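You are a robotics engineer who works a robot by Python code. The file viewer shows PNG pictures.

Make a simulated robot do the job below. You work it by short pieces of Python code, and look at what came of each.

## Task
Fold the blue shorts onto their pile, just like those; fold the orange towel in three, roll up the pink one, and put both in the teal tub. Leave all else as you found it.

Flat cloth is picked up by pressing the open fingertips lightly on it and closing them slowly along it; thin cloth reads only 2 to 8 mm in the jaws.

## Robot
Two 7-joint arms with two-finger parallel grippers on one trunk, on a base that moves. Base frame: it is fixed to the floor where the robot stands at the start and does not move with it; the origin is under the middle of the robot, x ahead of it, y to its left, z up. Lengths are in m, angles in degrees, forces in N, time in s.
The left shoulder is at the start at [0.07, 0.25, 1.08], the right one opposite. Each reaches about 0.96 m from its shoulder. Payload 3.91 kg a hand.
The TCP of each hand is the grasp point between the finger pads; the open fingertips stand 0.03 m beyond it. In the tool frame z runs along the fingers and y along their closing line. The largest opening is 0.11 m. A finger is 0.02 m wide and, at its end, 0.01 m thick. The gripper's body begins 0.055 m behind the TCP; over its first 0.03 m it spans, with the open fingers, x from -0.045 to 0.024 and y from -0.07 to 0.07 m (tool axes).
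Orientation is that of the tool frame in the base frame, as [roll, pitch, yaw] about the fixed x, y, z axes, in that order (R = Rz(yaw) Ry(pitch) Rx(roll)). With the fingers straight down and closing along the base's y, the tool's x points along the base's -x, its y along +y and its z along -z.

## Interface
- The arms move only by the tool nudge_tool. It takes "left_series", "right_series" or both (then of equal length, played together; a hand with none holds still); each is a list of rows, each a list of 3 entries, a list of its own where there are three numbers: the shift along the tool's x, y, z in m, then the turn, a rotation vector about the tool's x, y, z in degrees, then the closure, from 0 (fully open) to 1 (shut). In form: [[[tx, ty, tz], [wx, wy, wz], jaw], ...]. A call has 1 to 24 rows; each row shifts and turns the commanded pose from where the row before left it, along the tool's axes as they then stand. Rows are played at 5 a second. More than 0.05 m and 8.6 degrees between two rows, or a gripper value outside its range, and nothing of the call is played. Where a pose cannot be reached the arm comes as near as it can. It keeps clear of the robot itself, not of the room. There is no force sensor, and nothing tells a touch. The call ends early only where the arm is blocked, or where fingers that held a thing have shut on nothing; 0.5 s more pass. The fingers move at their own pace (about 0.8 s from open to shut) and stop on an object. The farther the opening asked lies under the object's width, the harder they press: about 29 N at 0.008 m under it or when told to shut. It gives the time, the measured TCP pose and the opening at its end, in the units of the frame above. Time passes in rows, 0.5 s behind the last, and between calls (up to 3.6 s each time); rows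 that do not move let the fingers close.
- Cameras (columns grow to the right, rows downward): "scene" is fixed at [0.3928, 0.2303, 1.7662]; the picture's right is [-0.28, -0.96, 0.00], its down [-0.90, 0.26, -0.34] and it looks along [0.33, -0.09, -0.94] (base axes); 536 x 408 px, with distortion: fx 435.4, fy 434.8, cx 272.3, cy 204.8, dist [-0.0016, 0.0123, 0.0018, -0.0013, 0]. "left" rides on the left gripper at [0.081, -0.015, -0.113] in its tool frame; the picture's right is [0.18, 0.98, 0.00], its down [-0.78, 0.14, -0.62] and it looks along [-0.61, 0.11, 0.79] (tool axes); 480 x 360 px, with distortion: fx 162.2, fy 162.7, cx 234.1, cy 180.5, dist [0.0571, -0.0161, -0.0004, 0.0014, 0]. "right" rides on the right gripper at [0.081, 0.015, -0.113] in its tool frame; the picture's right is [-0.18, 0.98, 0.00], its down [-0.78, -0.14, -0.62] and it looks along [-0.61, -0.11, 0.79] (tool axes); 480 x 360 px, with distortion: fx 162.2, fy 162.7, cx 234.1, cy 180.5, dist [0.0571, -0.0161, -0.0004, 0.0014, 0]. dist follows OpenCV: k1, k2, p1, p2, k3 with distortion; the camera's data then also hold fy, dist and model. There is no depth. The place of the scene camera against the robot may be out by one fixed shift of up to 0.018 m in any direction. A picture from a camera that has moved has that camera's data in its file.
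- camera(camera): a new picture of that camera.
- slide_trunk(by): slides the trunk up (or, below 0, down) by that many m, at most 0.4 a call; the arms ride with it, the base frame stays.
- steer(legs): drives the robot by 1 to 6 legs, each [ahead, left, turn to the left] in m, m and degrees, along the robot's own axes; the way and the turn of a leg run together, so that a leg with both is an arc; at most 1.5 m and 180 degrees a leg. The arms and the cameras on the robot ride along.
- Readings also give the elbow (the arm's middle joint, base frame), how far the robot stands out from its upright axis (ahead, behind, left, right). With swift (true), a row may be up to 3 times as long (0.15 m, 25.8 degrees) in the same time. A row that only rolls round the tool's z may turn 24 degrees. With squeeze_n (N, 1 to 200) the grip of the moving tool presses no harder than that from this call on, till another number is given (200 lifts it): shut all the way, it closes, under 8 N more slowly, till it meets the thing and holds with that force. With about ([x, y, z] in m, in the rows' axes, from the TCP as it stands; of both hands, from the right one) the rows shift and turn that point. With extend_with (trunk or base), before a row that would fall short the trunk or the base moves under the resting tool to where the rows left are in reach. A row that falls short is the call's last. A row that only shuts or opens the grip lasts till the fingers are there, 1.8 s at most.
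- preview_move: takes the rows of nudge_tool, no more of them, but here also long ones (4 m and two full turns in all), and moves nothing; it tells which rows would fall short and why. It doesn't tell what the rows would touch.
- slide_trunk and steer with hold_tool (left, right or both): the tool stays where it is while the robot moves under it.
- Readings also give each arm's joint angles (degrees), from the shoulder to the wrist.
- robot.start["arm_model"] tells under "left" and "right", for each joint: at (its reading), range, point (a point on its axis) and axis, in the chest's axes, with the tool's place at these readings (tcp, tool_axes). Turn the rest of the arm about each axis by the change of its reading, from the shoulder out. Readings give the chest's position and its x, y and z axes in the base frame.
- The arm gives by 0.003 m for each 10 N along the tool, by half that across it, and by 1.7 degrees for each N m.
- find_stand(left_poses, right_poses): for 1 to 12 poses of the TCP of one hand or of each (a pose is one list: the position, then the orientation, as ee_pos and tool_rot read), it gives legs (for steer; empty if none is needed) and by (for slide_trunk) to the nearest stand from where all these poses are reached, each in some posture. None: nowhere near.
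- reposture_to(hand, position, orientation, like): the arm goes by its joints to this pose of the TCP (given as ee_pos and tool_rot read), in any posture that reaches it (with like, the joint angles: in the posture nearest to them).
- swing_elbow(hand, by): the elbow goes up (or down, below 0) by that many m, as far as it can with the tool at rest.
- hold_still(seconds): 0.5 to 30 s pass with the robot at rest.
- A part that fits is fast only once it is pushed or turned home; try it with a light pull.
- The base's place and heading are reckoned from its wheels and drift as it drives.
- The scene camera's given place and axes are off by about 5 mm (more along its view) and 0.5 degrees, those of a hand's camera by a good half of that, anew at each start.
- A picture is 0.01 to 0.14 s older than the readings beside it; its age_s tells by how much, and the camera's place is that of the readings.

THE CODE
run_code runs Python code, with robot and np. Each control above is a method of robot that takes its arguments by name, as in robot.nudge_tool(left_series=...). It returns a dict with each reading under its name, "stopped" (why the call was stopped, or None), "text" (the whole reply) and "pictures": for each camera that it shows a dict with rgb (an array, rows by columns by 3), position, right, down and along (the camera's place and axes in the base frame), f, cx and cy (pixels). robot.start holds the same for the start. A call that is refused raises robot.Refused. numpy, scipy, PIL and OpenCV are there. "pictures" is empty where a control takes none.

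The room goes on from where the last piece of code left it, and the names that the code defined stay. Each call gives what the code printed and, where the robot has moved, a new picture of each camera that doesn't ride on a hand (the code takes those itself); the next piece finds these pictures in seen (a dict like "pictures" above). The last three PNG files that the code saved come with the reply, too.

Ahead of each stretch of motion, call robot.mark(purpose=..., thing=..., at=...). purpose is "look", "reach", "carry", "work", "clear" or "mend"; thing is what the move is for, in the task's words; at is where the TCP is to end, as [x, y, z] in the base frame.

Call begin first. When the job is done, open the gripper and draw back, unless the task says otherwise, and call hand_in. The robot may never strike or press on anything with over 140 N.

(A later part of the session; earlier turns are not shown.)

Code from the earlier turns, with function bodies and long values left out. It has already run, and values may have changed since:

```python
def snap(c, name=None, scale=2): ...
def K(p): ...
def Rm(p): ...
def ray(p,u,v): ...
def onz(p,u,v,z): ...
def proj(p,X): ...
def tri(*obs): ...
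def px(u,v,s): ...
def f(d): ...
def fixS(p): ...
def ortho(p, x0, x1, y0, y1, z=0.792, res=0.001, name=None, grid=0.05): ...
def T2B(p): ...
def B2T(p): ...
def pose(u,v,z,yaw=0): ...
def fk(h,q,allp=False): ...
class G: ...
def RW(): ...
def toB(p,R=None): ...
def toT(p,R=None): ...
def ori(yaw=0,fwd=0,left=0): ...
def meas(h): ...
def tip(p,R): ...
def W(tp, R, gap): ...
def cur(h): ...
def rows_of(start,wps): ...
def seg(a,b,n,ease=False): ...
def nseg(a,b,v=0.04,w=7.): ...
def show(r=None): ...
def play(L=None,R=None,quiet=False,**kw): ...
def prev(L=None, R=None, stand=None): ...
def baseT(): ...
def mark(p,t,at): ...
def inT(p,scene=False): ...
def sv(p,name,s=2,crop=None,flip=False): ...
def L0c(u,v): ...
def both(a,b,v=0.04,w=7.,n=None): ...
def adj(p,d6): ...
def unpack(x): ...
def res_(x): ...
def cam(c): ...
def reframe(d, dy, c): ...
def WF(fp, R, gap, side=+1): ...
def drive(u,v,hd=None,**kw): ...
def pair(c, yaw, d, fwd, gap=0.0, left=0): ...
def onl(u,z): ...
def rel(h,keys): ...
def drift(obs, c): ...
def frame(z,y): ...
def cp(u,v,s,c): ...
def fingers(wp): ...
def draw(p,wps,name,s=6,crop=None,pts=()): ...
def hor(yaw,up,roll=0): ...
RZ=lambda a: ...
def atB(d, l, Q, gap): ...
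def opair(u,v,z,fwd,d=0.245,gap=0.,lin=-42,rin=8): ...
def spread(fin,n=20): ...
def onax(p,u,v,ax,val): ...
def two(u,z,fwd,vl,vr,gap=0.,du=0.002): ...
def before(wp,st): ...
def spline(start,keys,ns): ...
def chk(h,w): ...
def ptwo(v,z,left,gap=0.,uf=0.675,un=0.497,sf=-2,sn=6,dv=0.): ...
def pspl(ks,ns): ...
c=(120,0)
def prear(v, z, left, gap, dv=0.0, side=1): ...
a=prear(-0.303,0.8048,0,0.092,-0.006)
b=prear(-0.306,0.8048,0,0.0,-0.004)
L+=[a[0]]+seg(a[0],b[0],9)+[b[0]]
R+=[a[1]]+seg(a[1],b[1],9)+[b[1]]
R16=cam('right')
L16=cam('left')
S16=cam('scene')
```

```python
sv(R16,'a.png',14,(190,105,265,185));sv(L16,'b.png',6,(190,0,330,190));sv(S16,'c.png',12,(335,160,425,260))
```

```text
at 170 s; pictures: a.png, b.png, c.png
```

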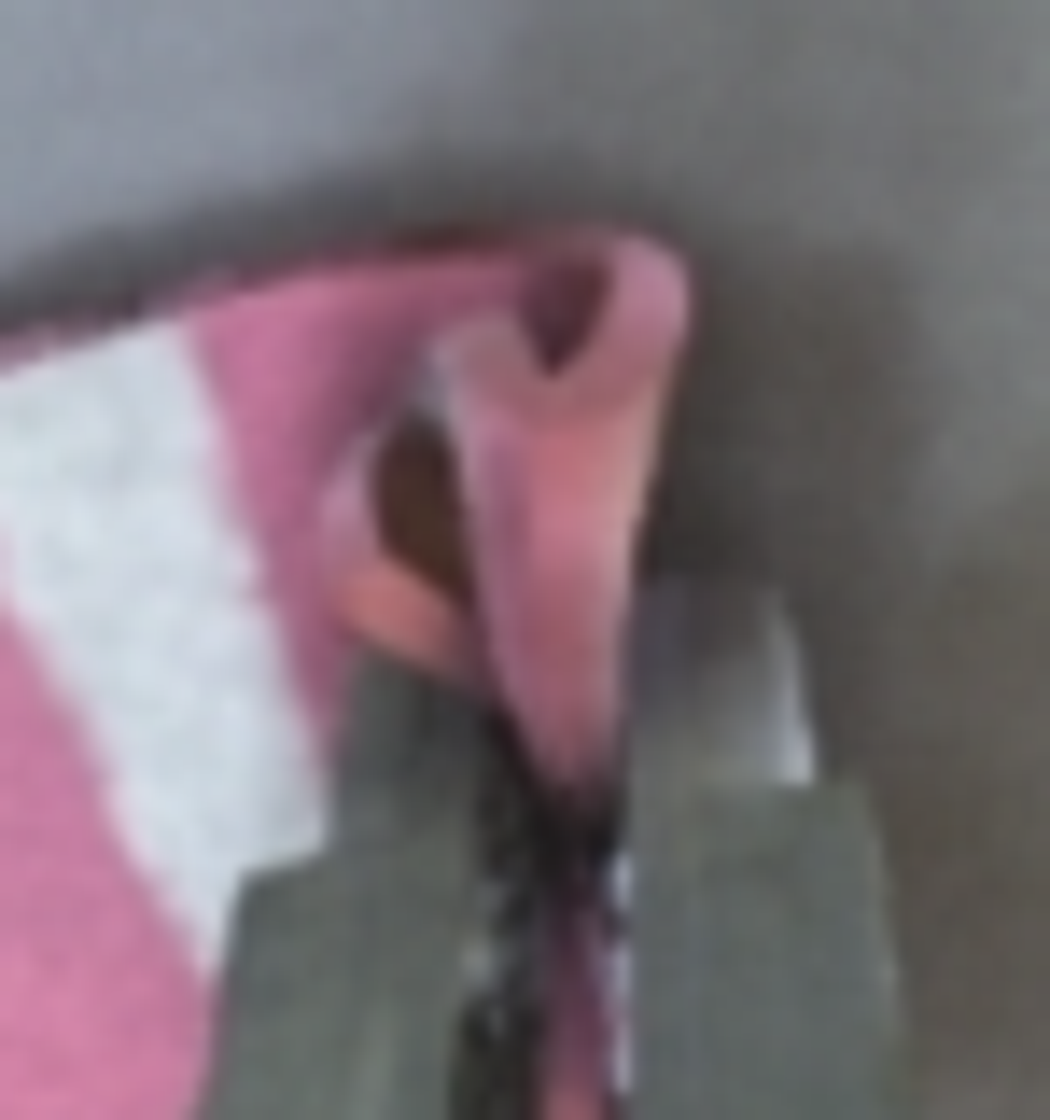

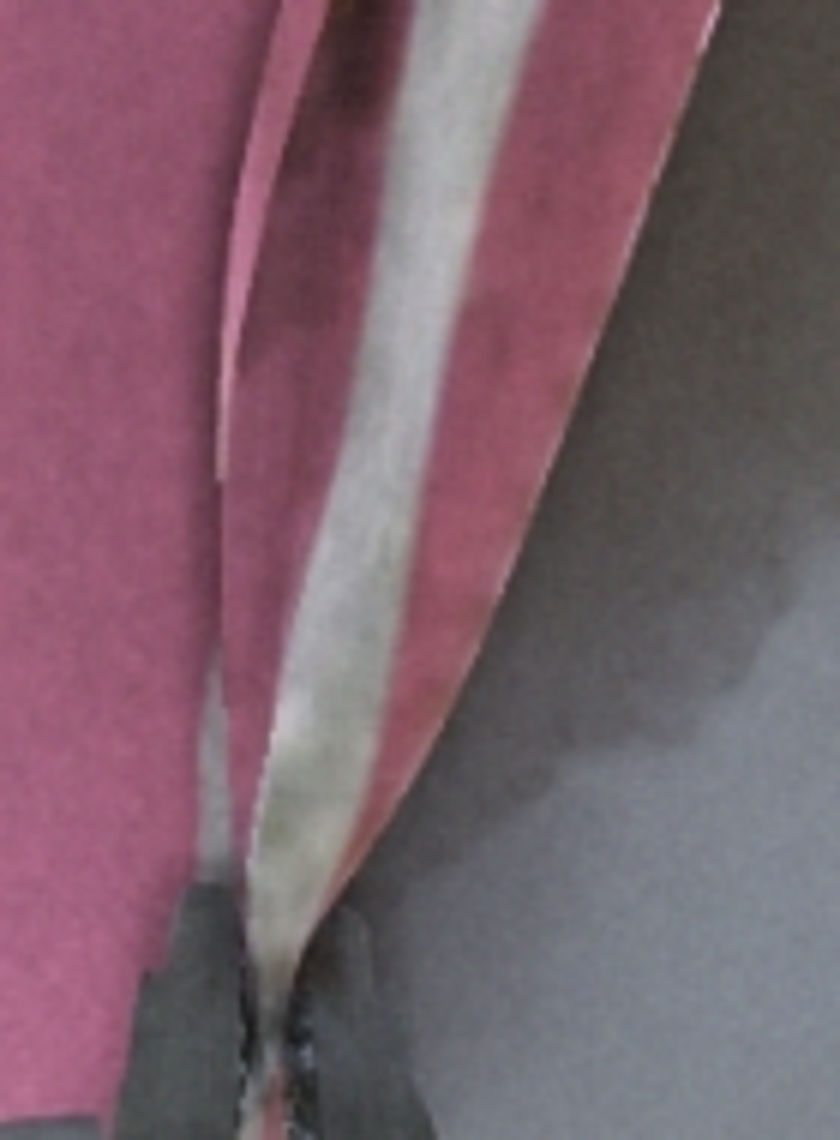

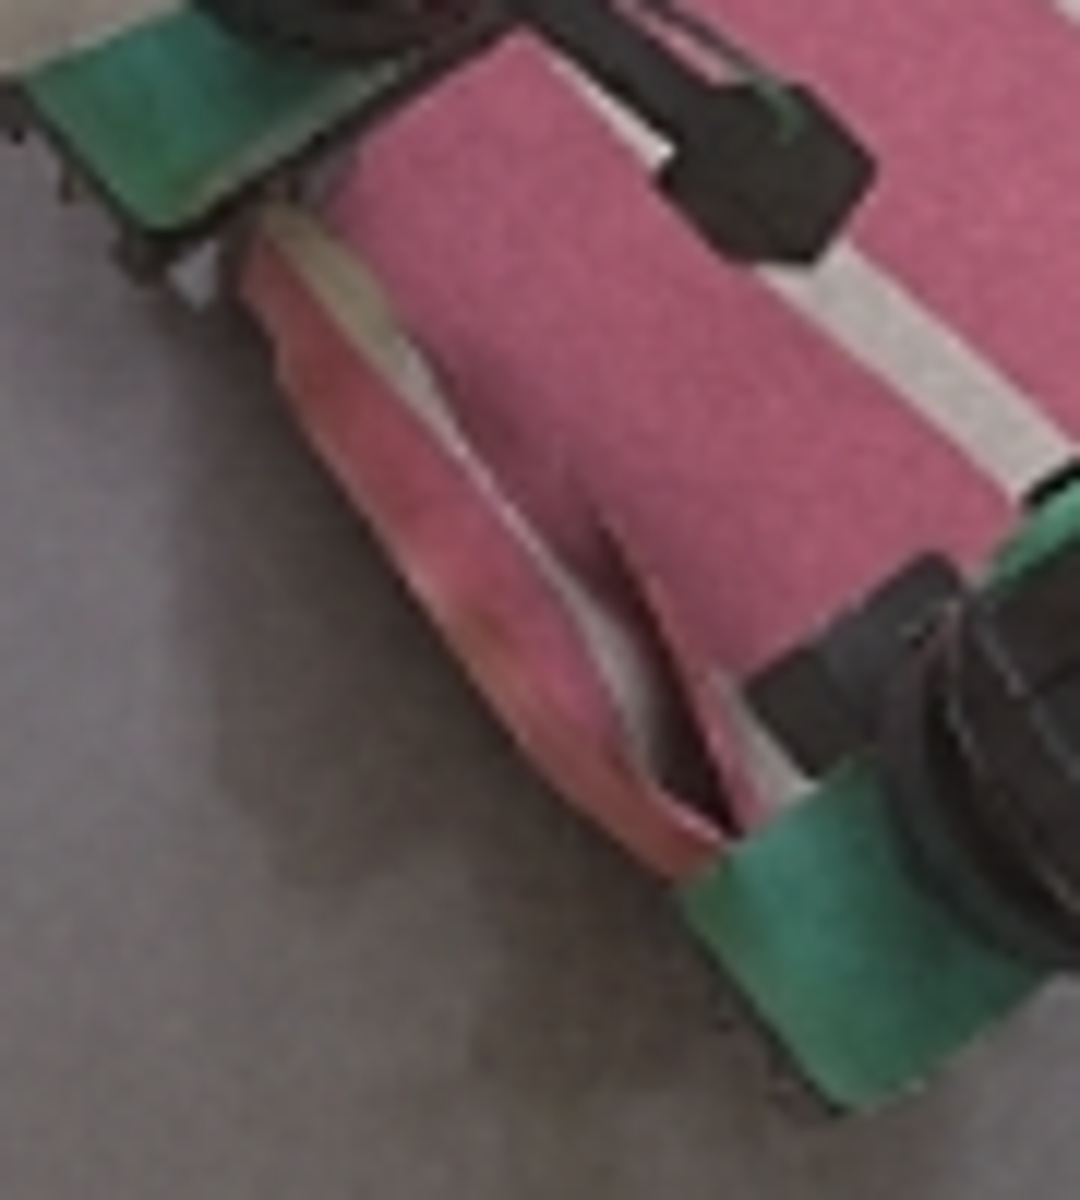

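```python
mark('mend','pink towel',[0.497,-0.34,0.845])
R=spline(cur('right'),[prear(-0.300,0.806,-4,0.04)[1],prear(-0.290,0.808,-8,0.085)[1]],[2,3])
play(None,R)
R17=cam('right');L17=cam('left');sv(L17,'a.png',4,(120,0,360,220));sv(R17,'b.png',6,(140,60,320,210))
S17=cam('scene');sv(S17,'c.png',10,(335,160,445,270))
```

```text
t 171.3 stopped None base [0.1743, -0.1528, -11.5] chest z 1.0788
left tip [ 0.6739 -0.3107  0.8051] z [-0.03  0.   -1.  ] y [-0.  1.  0.] gap 0.0084 err [-0.0012 -0.0008  0.0003] q [98.7, 42.9, -109.0, 110.5, 93.2, -75.6, 96.5] elb [0.7  0.05 1.12]
right tip [ 0.4967 -0.3328  0.8132] z [ 0.11 -0.13 -0.99] y [-0.    0.99 -0.13] gap 0.0855 err [-0.0003 -0.0008 -0.0002] q [100.8, 1.9, -105.9, 115.8, -94.4, 78.3, -97.1] elb [ 0.4  -0.65  1.15]
at 171 s; pictures: scene, a.png, b.png, c.png
```

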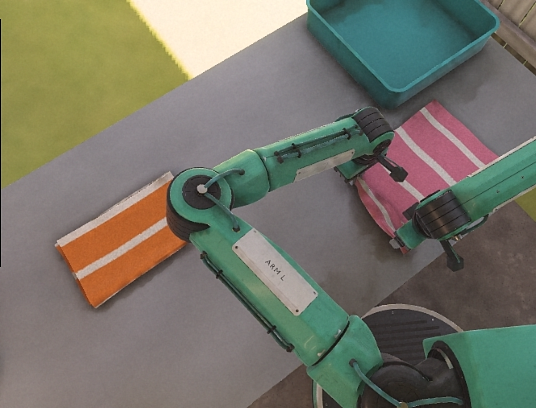

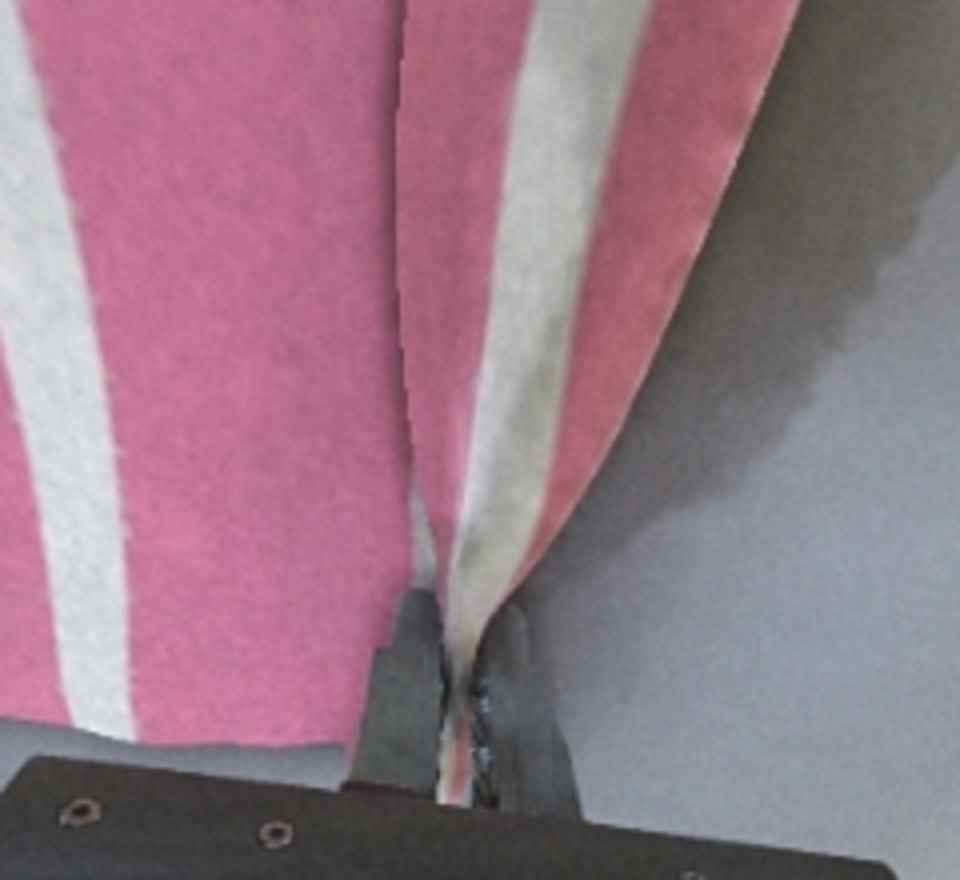

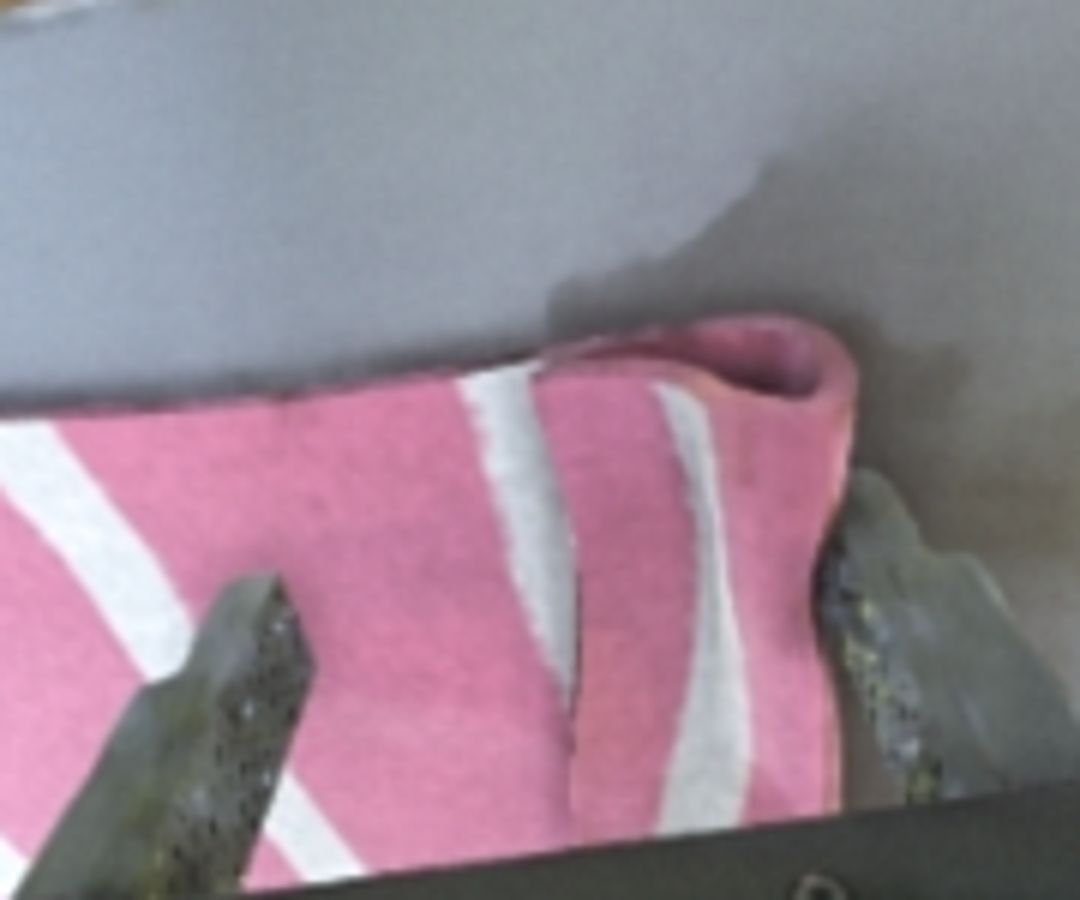

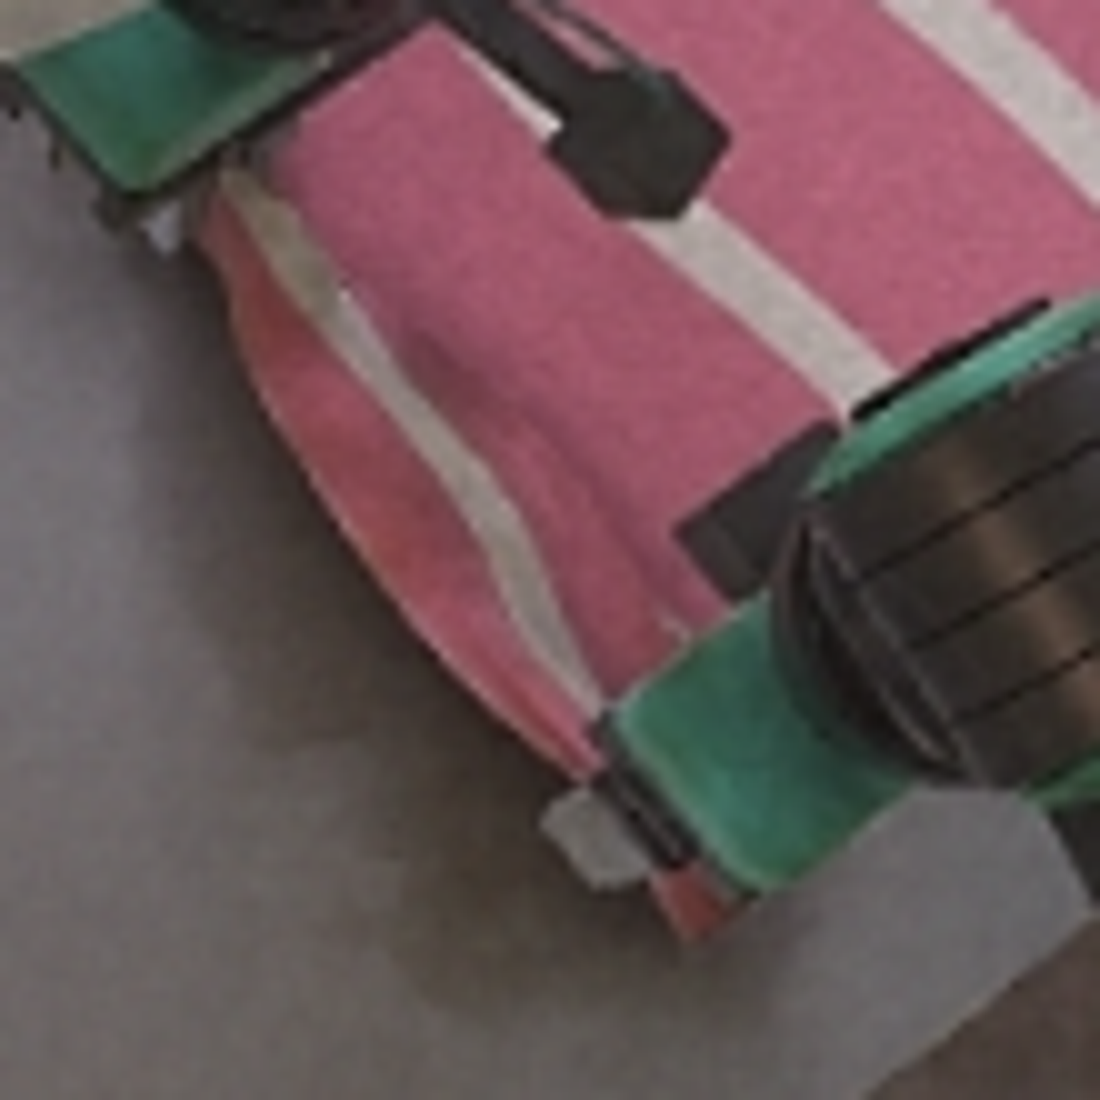

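```python
e=[onz(R17,*cp(*a,6,(140,60)),0.807).round(4) for a in ((575,530),(578,620),(572,720))];print(e)
ve=np.interp(0.497,[x[0] for x in e],[x[1] for x in e]);print(ve)
R=spline(cur('right'),[prear(ve+0.004,0.816,-5,0.045,side=-1)[1],prear(ve+0.006,0.8045,0,0.040,side=-1)[1],prear(ve+0.008,0.8045,0,0.0,side=-1)[1]],[3,2,6]);R+=[R[-1]]
play(None,R)
R17=cam('right');L17=cam('left');sv(L17,'a.png',4,(120,0,360,220));sv(R17,'b.png',6,(140,60,320,210))
S17=cam('scene');sv(S17,'c.png',10,(335,160,445,270))
```

```text
[array([ 0.49  , -0.3292,  0.807 ]), array([ 0.5088, -0.3319,  0.807 ]), array([ 0.5338, -0.3374,  0.807 ])]
-0.33020531914893614
t 174.0 stopped None base [0.1743, -0.1528, -11.5] chest z 1.0788
left tip [ 0.6737 -0.3106  0.8052] z [-0.03  0.   -1.  ] y [-0.  1.  0.] gap 0.0084 err [-0.0014 -0.0007  0.0004] q [98.7, 42.9, -109.0, 110.5, 93.2, -75.6, 96.5] elb [0.7  0.05 1.12]
right tip [ 0.4969 -0.3228  0.8051] z [ 0.1   0.   -0.99] y [-0.  1.  0.] gap 0.0087 err [-0.0001 -0.0006  0.0011] q [97.5, 5.4, -104.7, 116.6, -95.8, 73.2, -98.7] elb [ 0.39 -0.67  1.13]
at 174 s; pictures: scene, a.png, b.png, c.png
```

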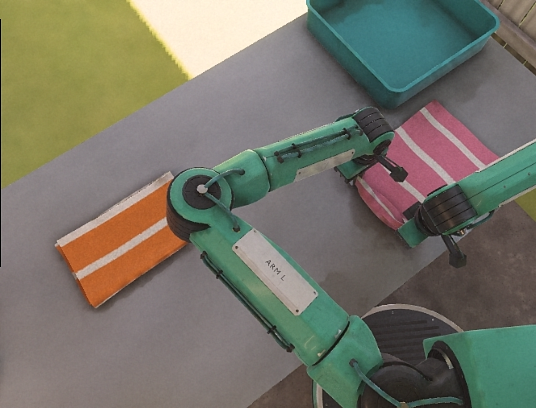

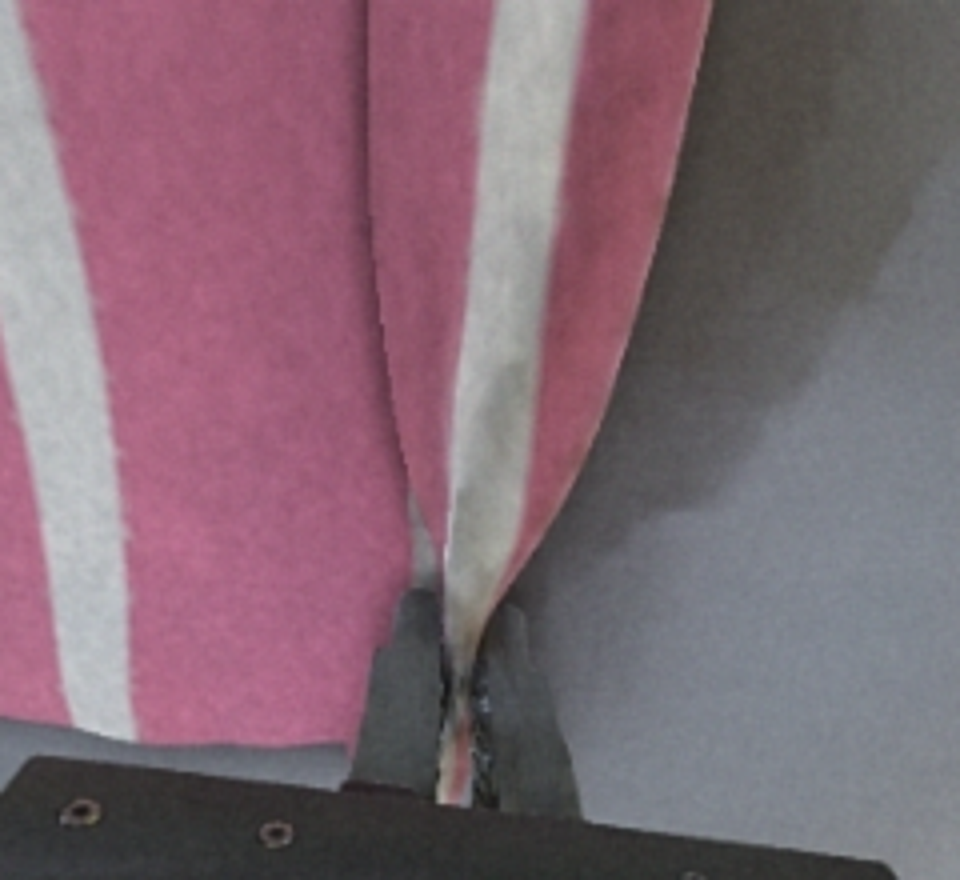

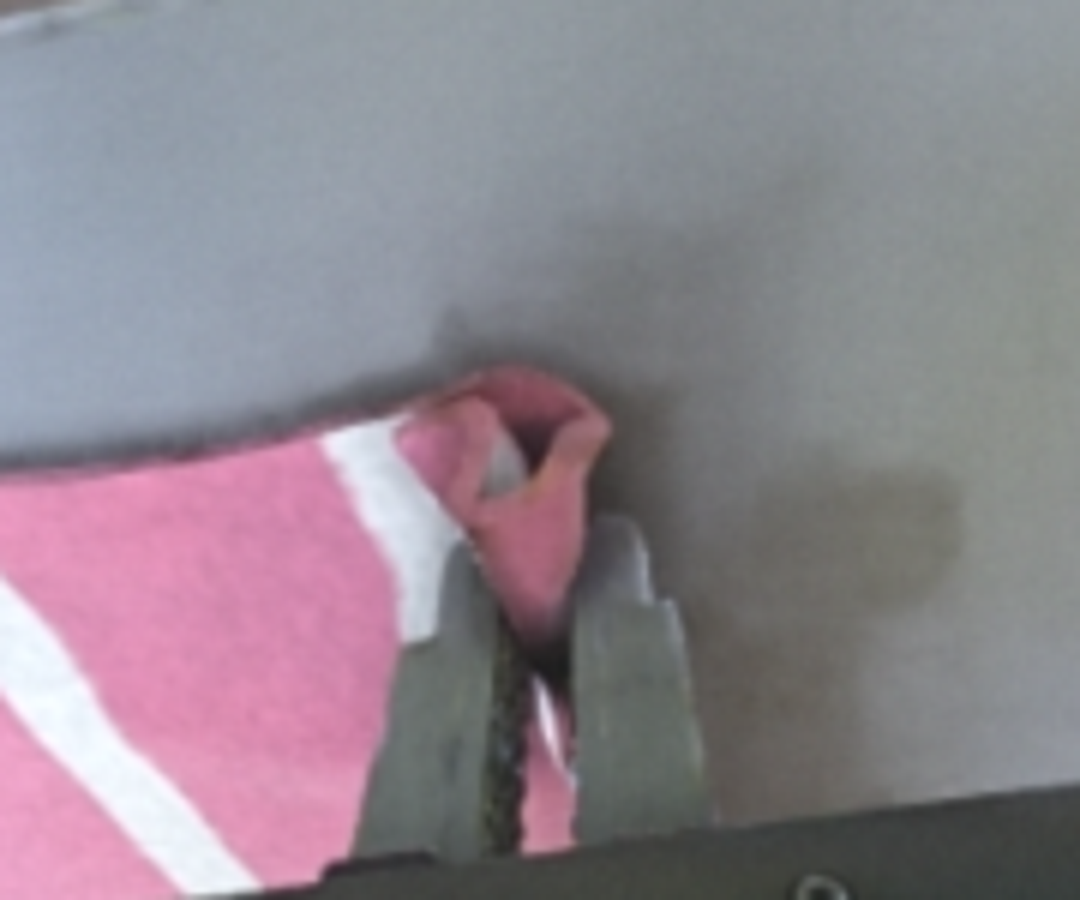

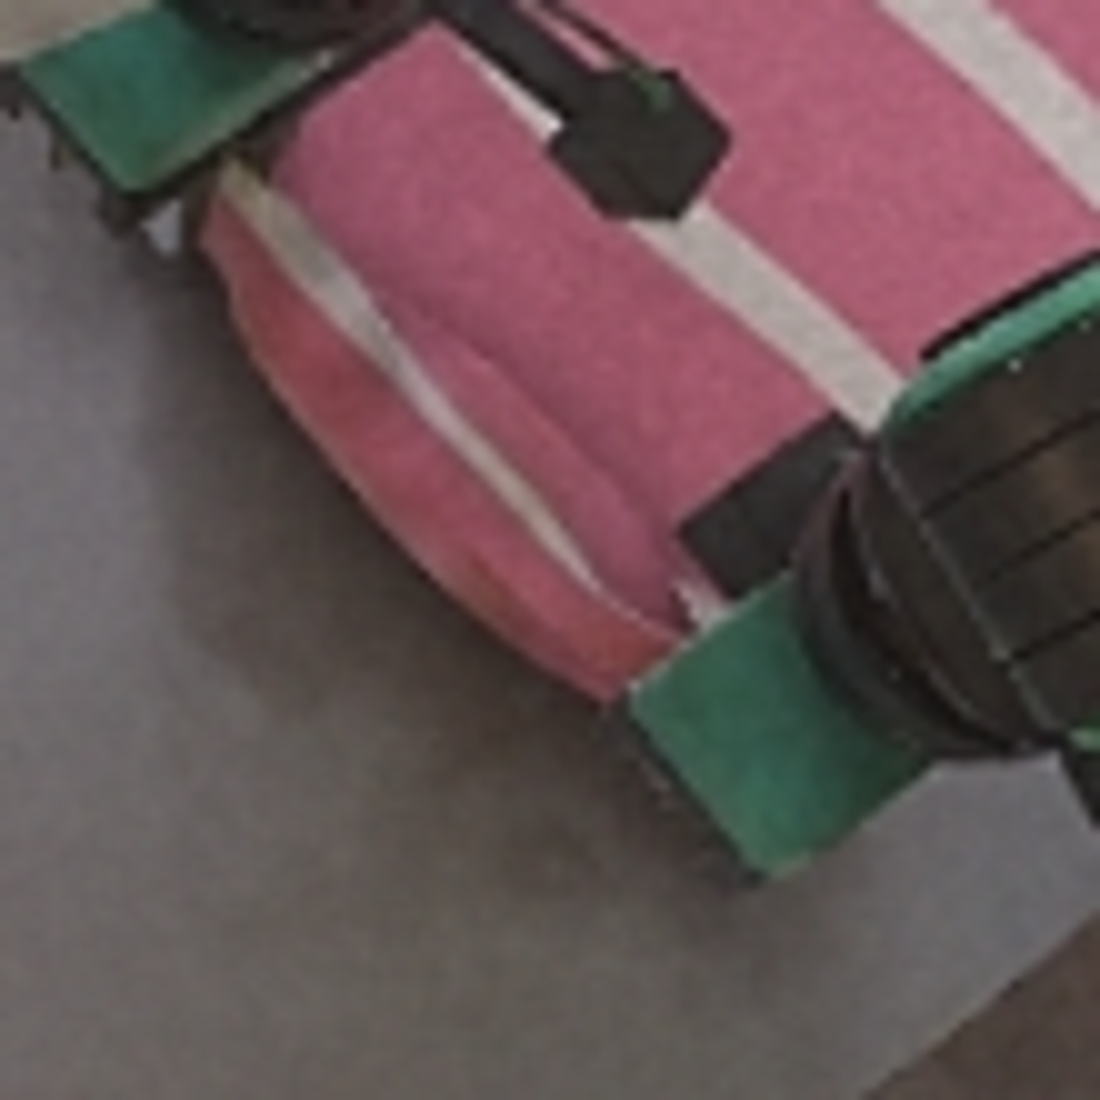

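```python
def ptwo(v,z,left,gap=0.,uf=0.672,un=0.497,sf=1,sn=7,dv=0.): return W([uf,v+dv,z],ori(0,sf,left),gap),W([un,v,z-0.001],ori(0,sn,left),gap)
mark('work','pink towel',[0.497,-0.37,0.84])
L,R=pspl([ptwo(-0.323,0.826,20,dv=0.011),ptwo(-0.332,0.830,42,dv=0.010),ptwo(-0.346,0.820,55,dv=0.009)],[3,3,3])
r=prev(L,R)
if 'every row' in r['text']:
    play(L,R)
    R17=cam('right');L17=cam('left');sv(L17,'a.png',4,(120,0,360,220));sv(R17,'b.png',6,(140,60,320,210))
    S17=cam('scene');sv(S17,'c.png',10,(335,150,445,270))
```

```text
every row is in reach
t 177.0 stopped None base [0.1743, -0.1528, -11.5] chest z 1.0785
left tip [ 0.6712 -0.3377  0.8199] z [ 0.02  0.82 -0.57] y [-0.    0.57  0.82] gap 0.0068 err [-0.0009 -0.0007 -0.0001] q [100.7, 6.1, -127.6, 78.2, 112.0, -112.6, 92.5] elb [ 0.66 -0.2   1.14]
right tip [ 0.4963 -0.3462  0.8187] z [ 0.12  0.81 -0.57] y [0.   0.57 0.82] gap 0.0084 err [-0.0007 -0.0003 -0.0004] q [70.3, 35.2, -88.9, 116.6, -71.6, 43.3, -142.6] elb [ 0.22 -0.8   0.96]
at 177 s; pictures: scene, a.png, b.png, c.png
```

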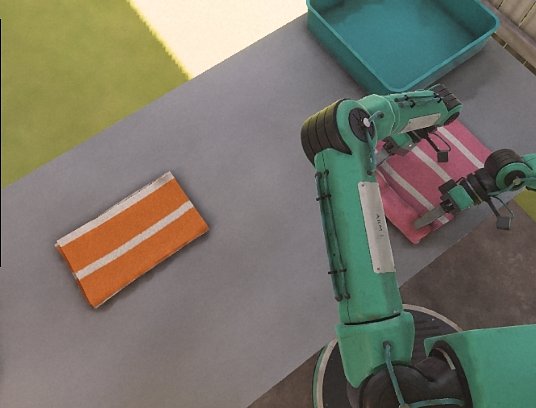

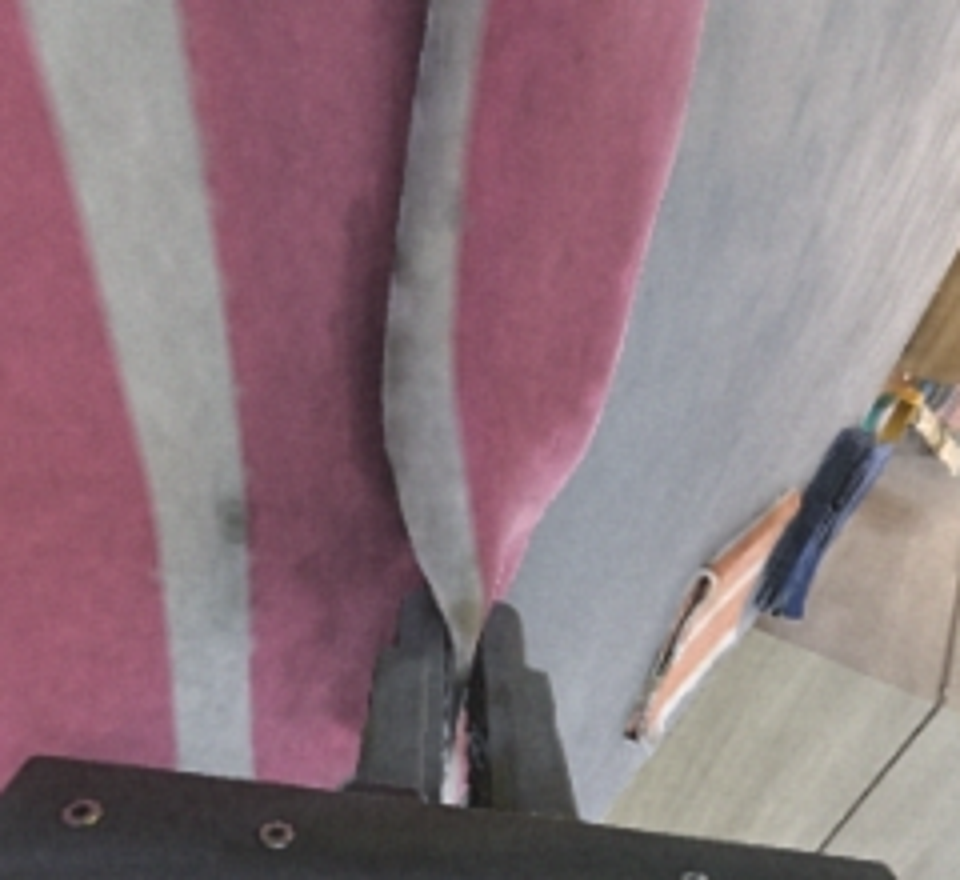

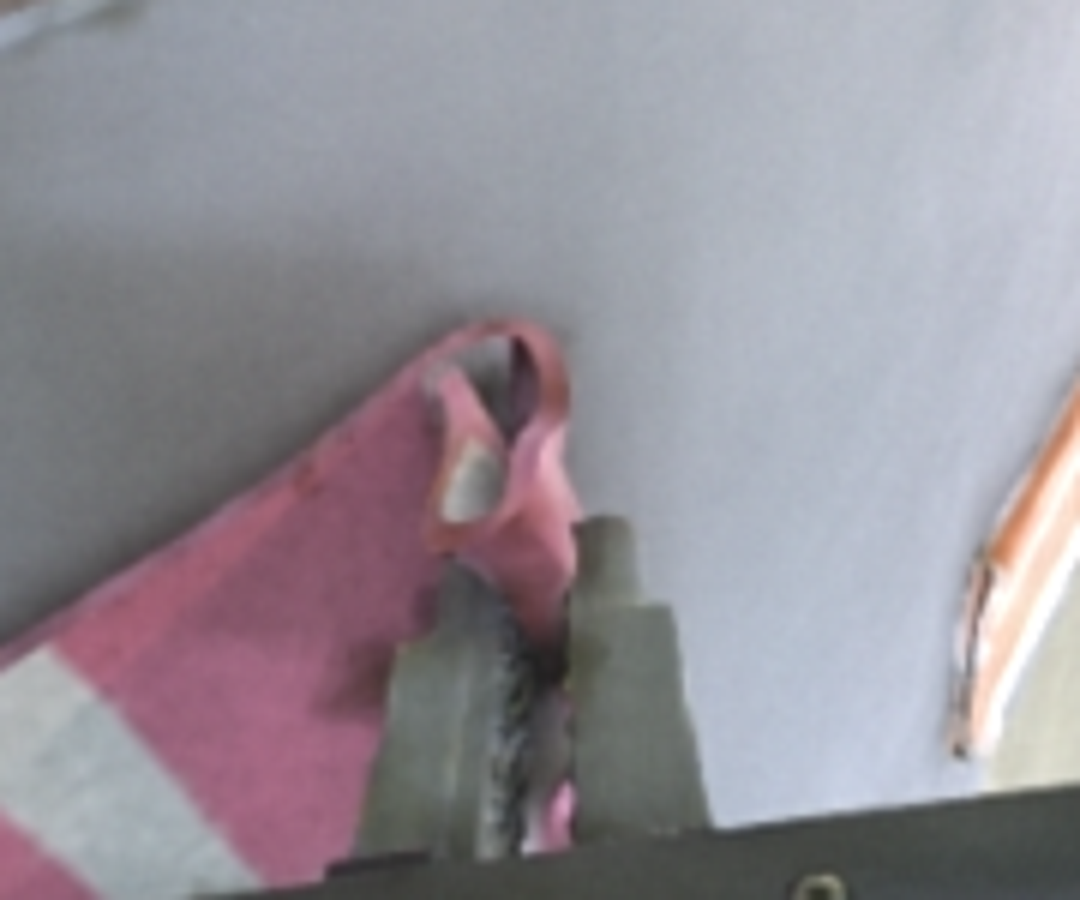

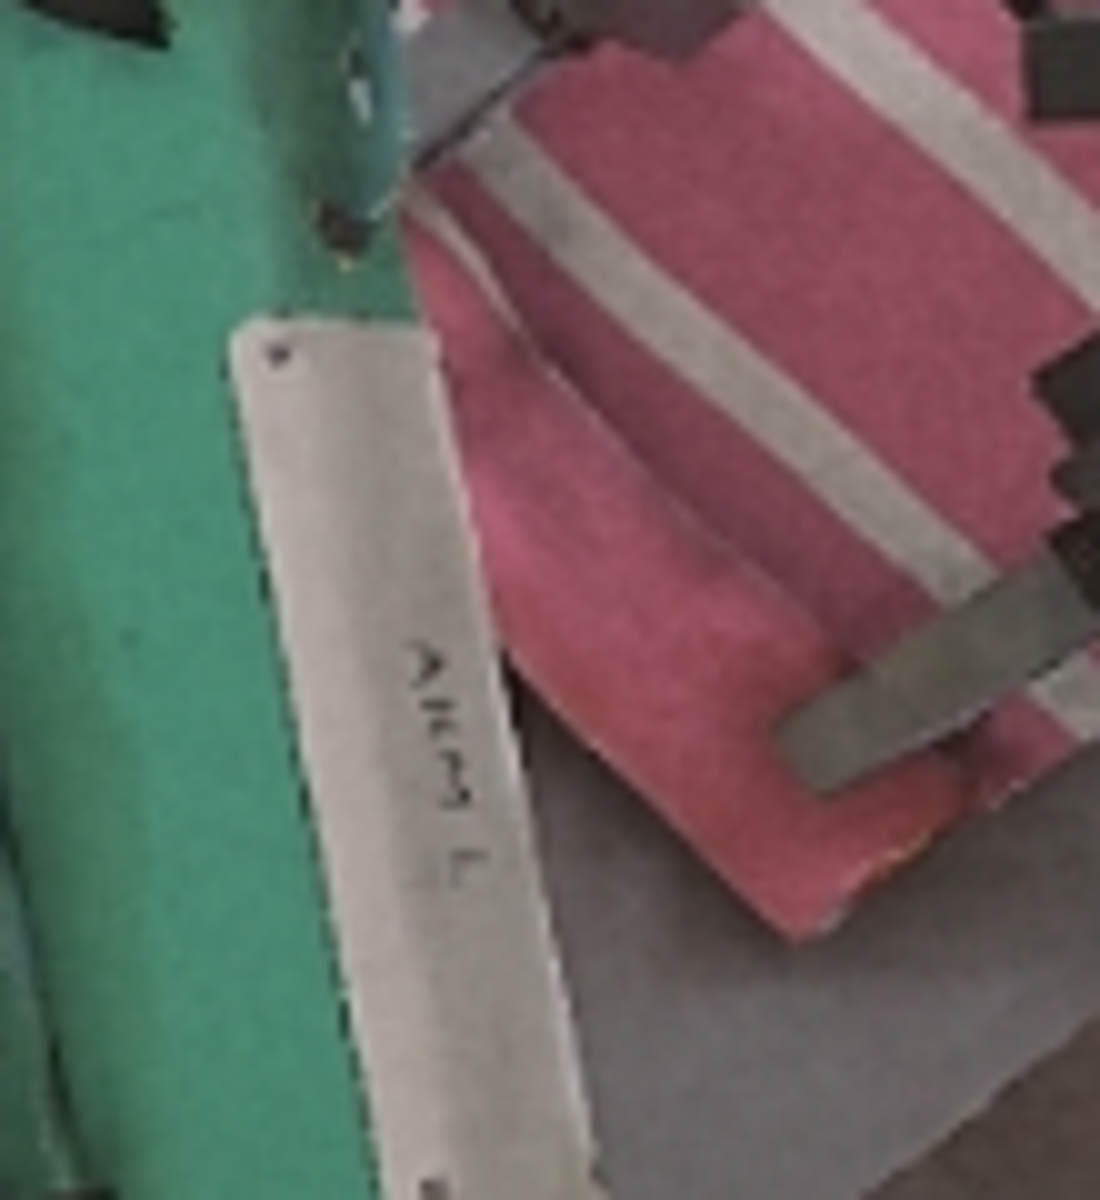

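```python
L,R=pspl([ptwo(-0.358,0.819,55,dv=0.009)],[2])
mark('work','pink towel',[0.497,-0.35,0.88])
R+=spline(R[-1],[ptwo(-0.354,0.827,55,0.026)[1],ptwo(-0.392,0.842,42,0.04)[1],ptwo(-0.375,0.858,10,0.07)[1],ptwo(-0.345,0.852,-22,0.075)[1]],[2,3,4,4])
L+=[L[-1]]*(len(R)-len(L))
print(chk('right',R));r=prev(L,R)
if 'every row' in r['text']:
    play(L,R)
    R18=cam('right');L18=cam('left');sv(L18,'a.png',4,(120,0,360,220));sv(R18,'b.png',6,(140,60,320,210))
    S18=cam('scene');sv(S18,'c.png',10,(335,150,445,270))
```

```text
(np.float64(0.018), np.float64(8.0))
every row is in reach
t 181.6 stopped None base [0.1743, -0.1528, -11.5] chest z 1.0782
left tip [ 0.671  -0.3497  0.8195] z [ 0.02  0.82 -0.57] y [-0.    0.57  0.82] gap 0.0068 err [-0.0011 -0.0007  0.0005] q [100.0, 4.5, -127.1, 75.7, 112.0, -113.3, 91.8] elb [ 0.66 -0.21  1.14]
right tip [ 0.4964 -0.3455  0.851 ] z [ 0.12 -0.37 -0.92] y [-0.    0.93 -0.37] gap 0.0756 err [-0.0006 -0.0006 -0.    ] q [107.6, -4.5, -105.9, 114.0, -89.7, 88.7, -96.0] elb [ 0.41 -0.6   1.19]
at 182 s; pictures: scene, a.png, b.png, c.png
```

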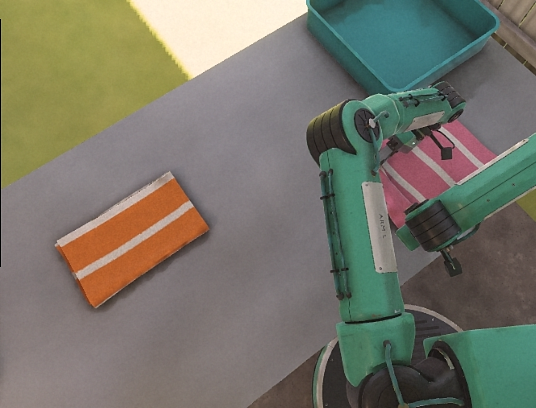

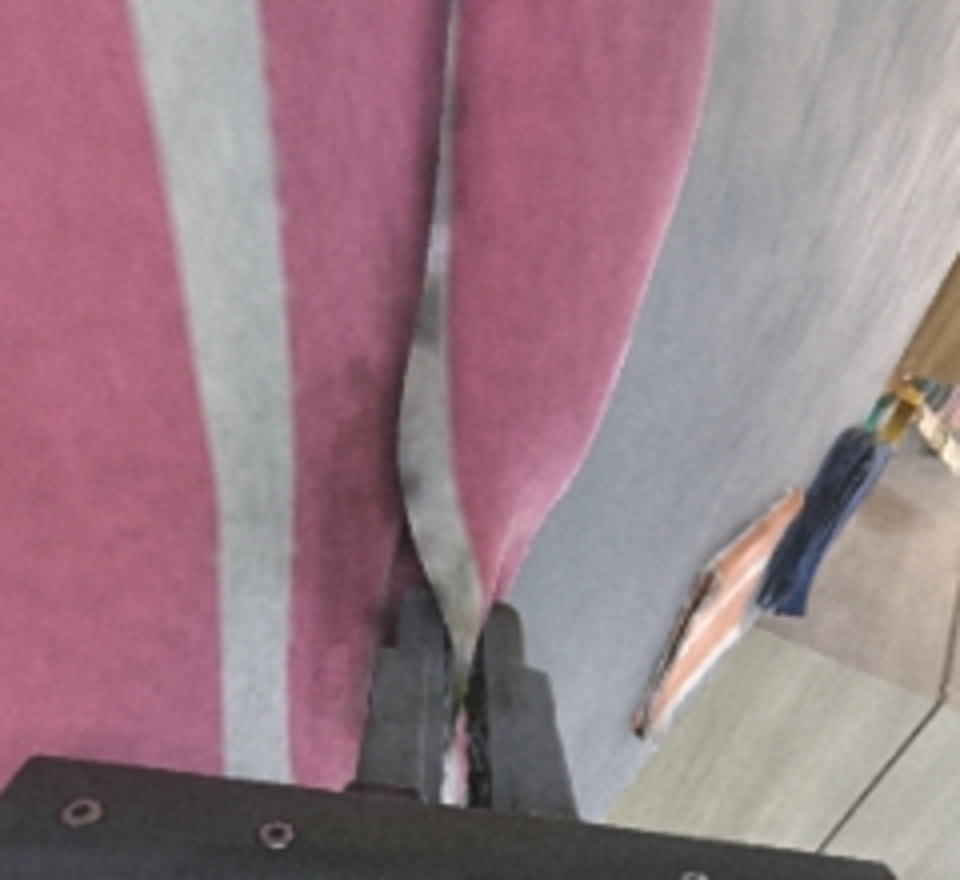

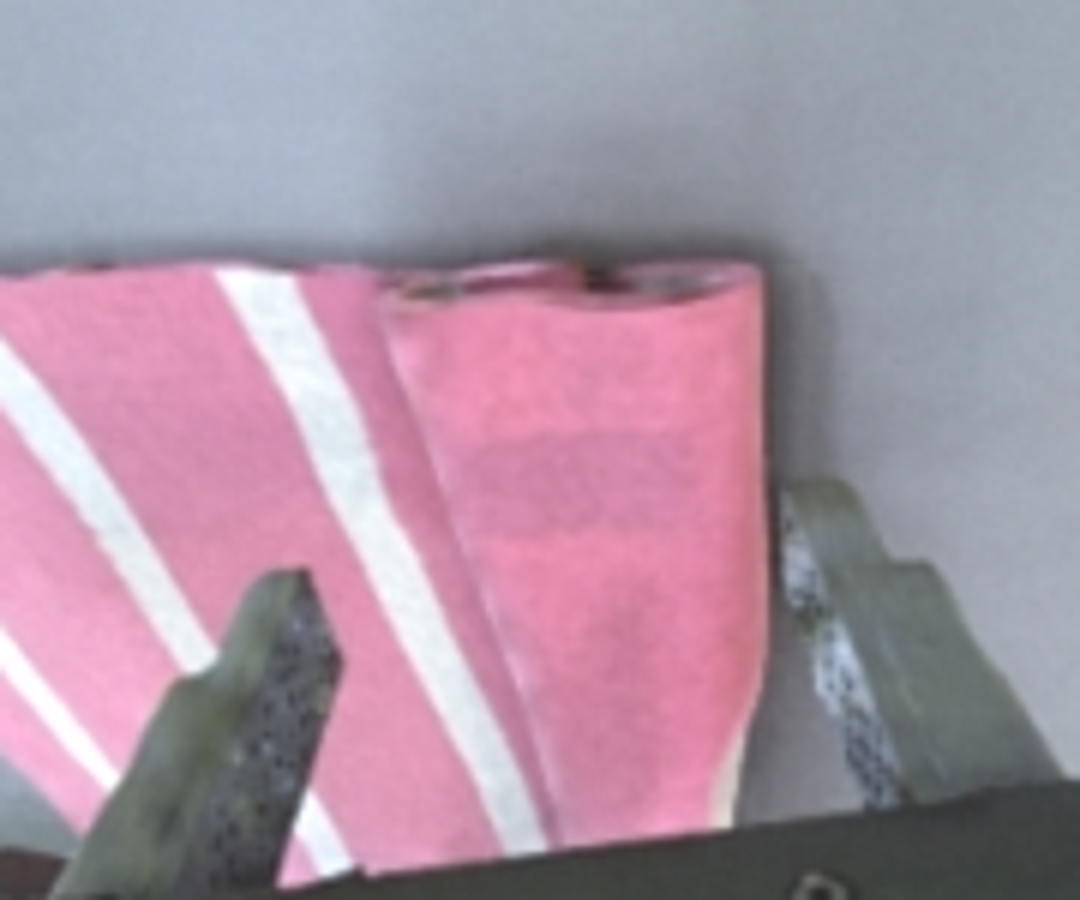

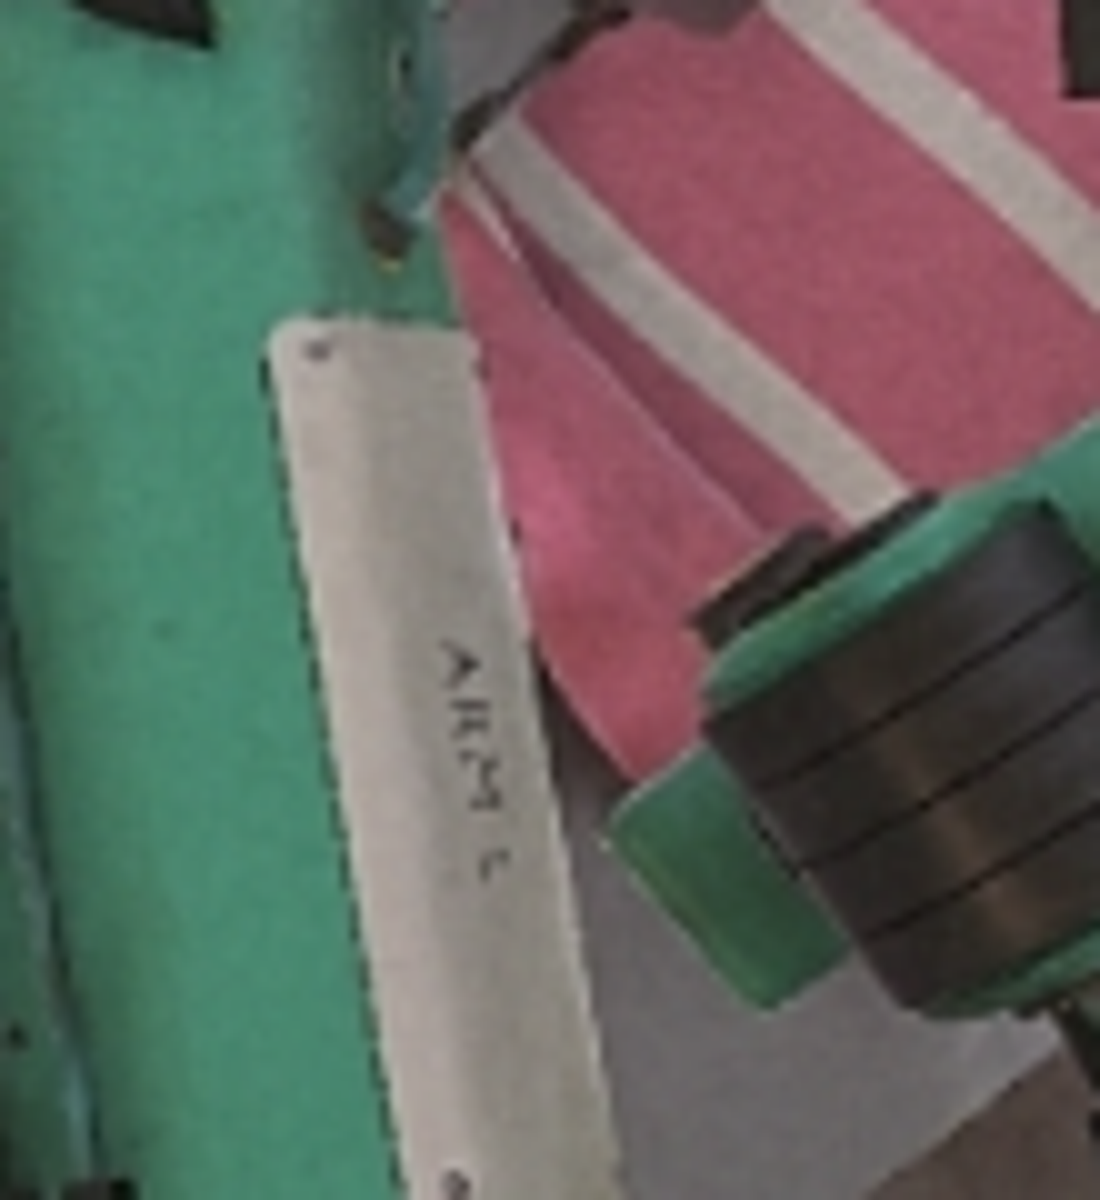

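```python
c6=(140,60)
print('rear',onz(R18,*cp(765,500,6,c6),0.812).round(3),'front',onz(R18,*cp(450,520,6,c6),0.812).round(3),'hem',onz(R18,*cp(585,275,6,c6),0.807).round(3),'stripe',onz(R18,*cp(340,480,6,c6),0.803).round(3))
L=spline(cur('left'),[ptwo(-0.354,0.827,55,0.026,dv=0.009)[0],ptwo(-0.392,0.842,42,0.04,dv=0.009)[0],ptwo(-0.375,0.858,14,0.07,dv=0.009)[0],ptwo(-0.352,0.842,-4,0.085,dv=0.004)[0]],[2,3,4,3])
R=[cur('right')]*7+seg(cur('right'),ptwo(-0.352,0.842,-4,0.085)[1],5)
play(L,R)
R18=cam('right');L18=cam('left');sv(L18,'a.png',4,(120,0,360,220));sv(R18,'b.png',6,(140,60,320,210))
S18=cam('scene');ortho(S18,0.4,0.8,-0.7,-0.15,z=0.815,res=0.0005,name='c.png');
```

```text
rear [ 0.504 -0.32   0.812] front [ 0.513 -0.389  0.812] hem [ 0.464 -0.351  0.807] stripe [ 0.51  -0.422  0.803]
t 184.5 stopped None base [0.1743, -0.1528, -11.5] chest z 1.0781
left tip [ 0.6709 -0.3488  0.8426] z [ 0.02 -0.07 -1.  ] y [ 0.    1.   -0.07] gap 0.0855 err [-0.0011 -0.0008  0.0006] q [108.0, 38.2, -114.8, 110.4, 97.1, -68.9, 98.7] elb [0.69 0.02 1.17]
right tip [ 0.4963 -0.3526  0.8411] z [ 0.12 -0.06 -0.99] y [-0.    1.   -0.07] gap 0.0836 err [-0.0007 -0.0007  0.0001] q [101.9, 8.1, -102.8, 118.7, -92.8, 77.1, -100.4] elb [ 0.37 -0.68  1.16]
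at 184 s; pictures: scene, a.png, b.png, c.png
```

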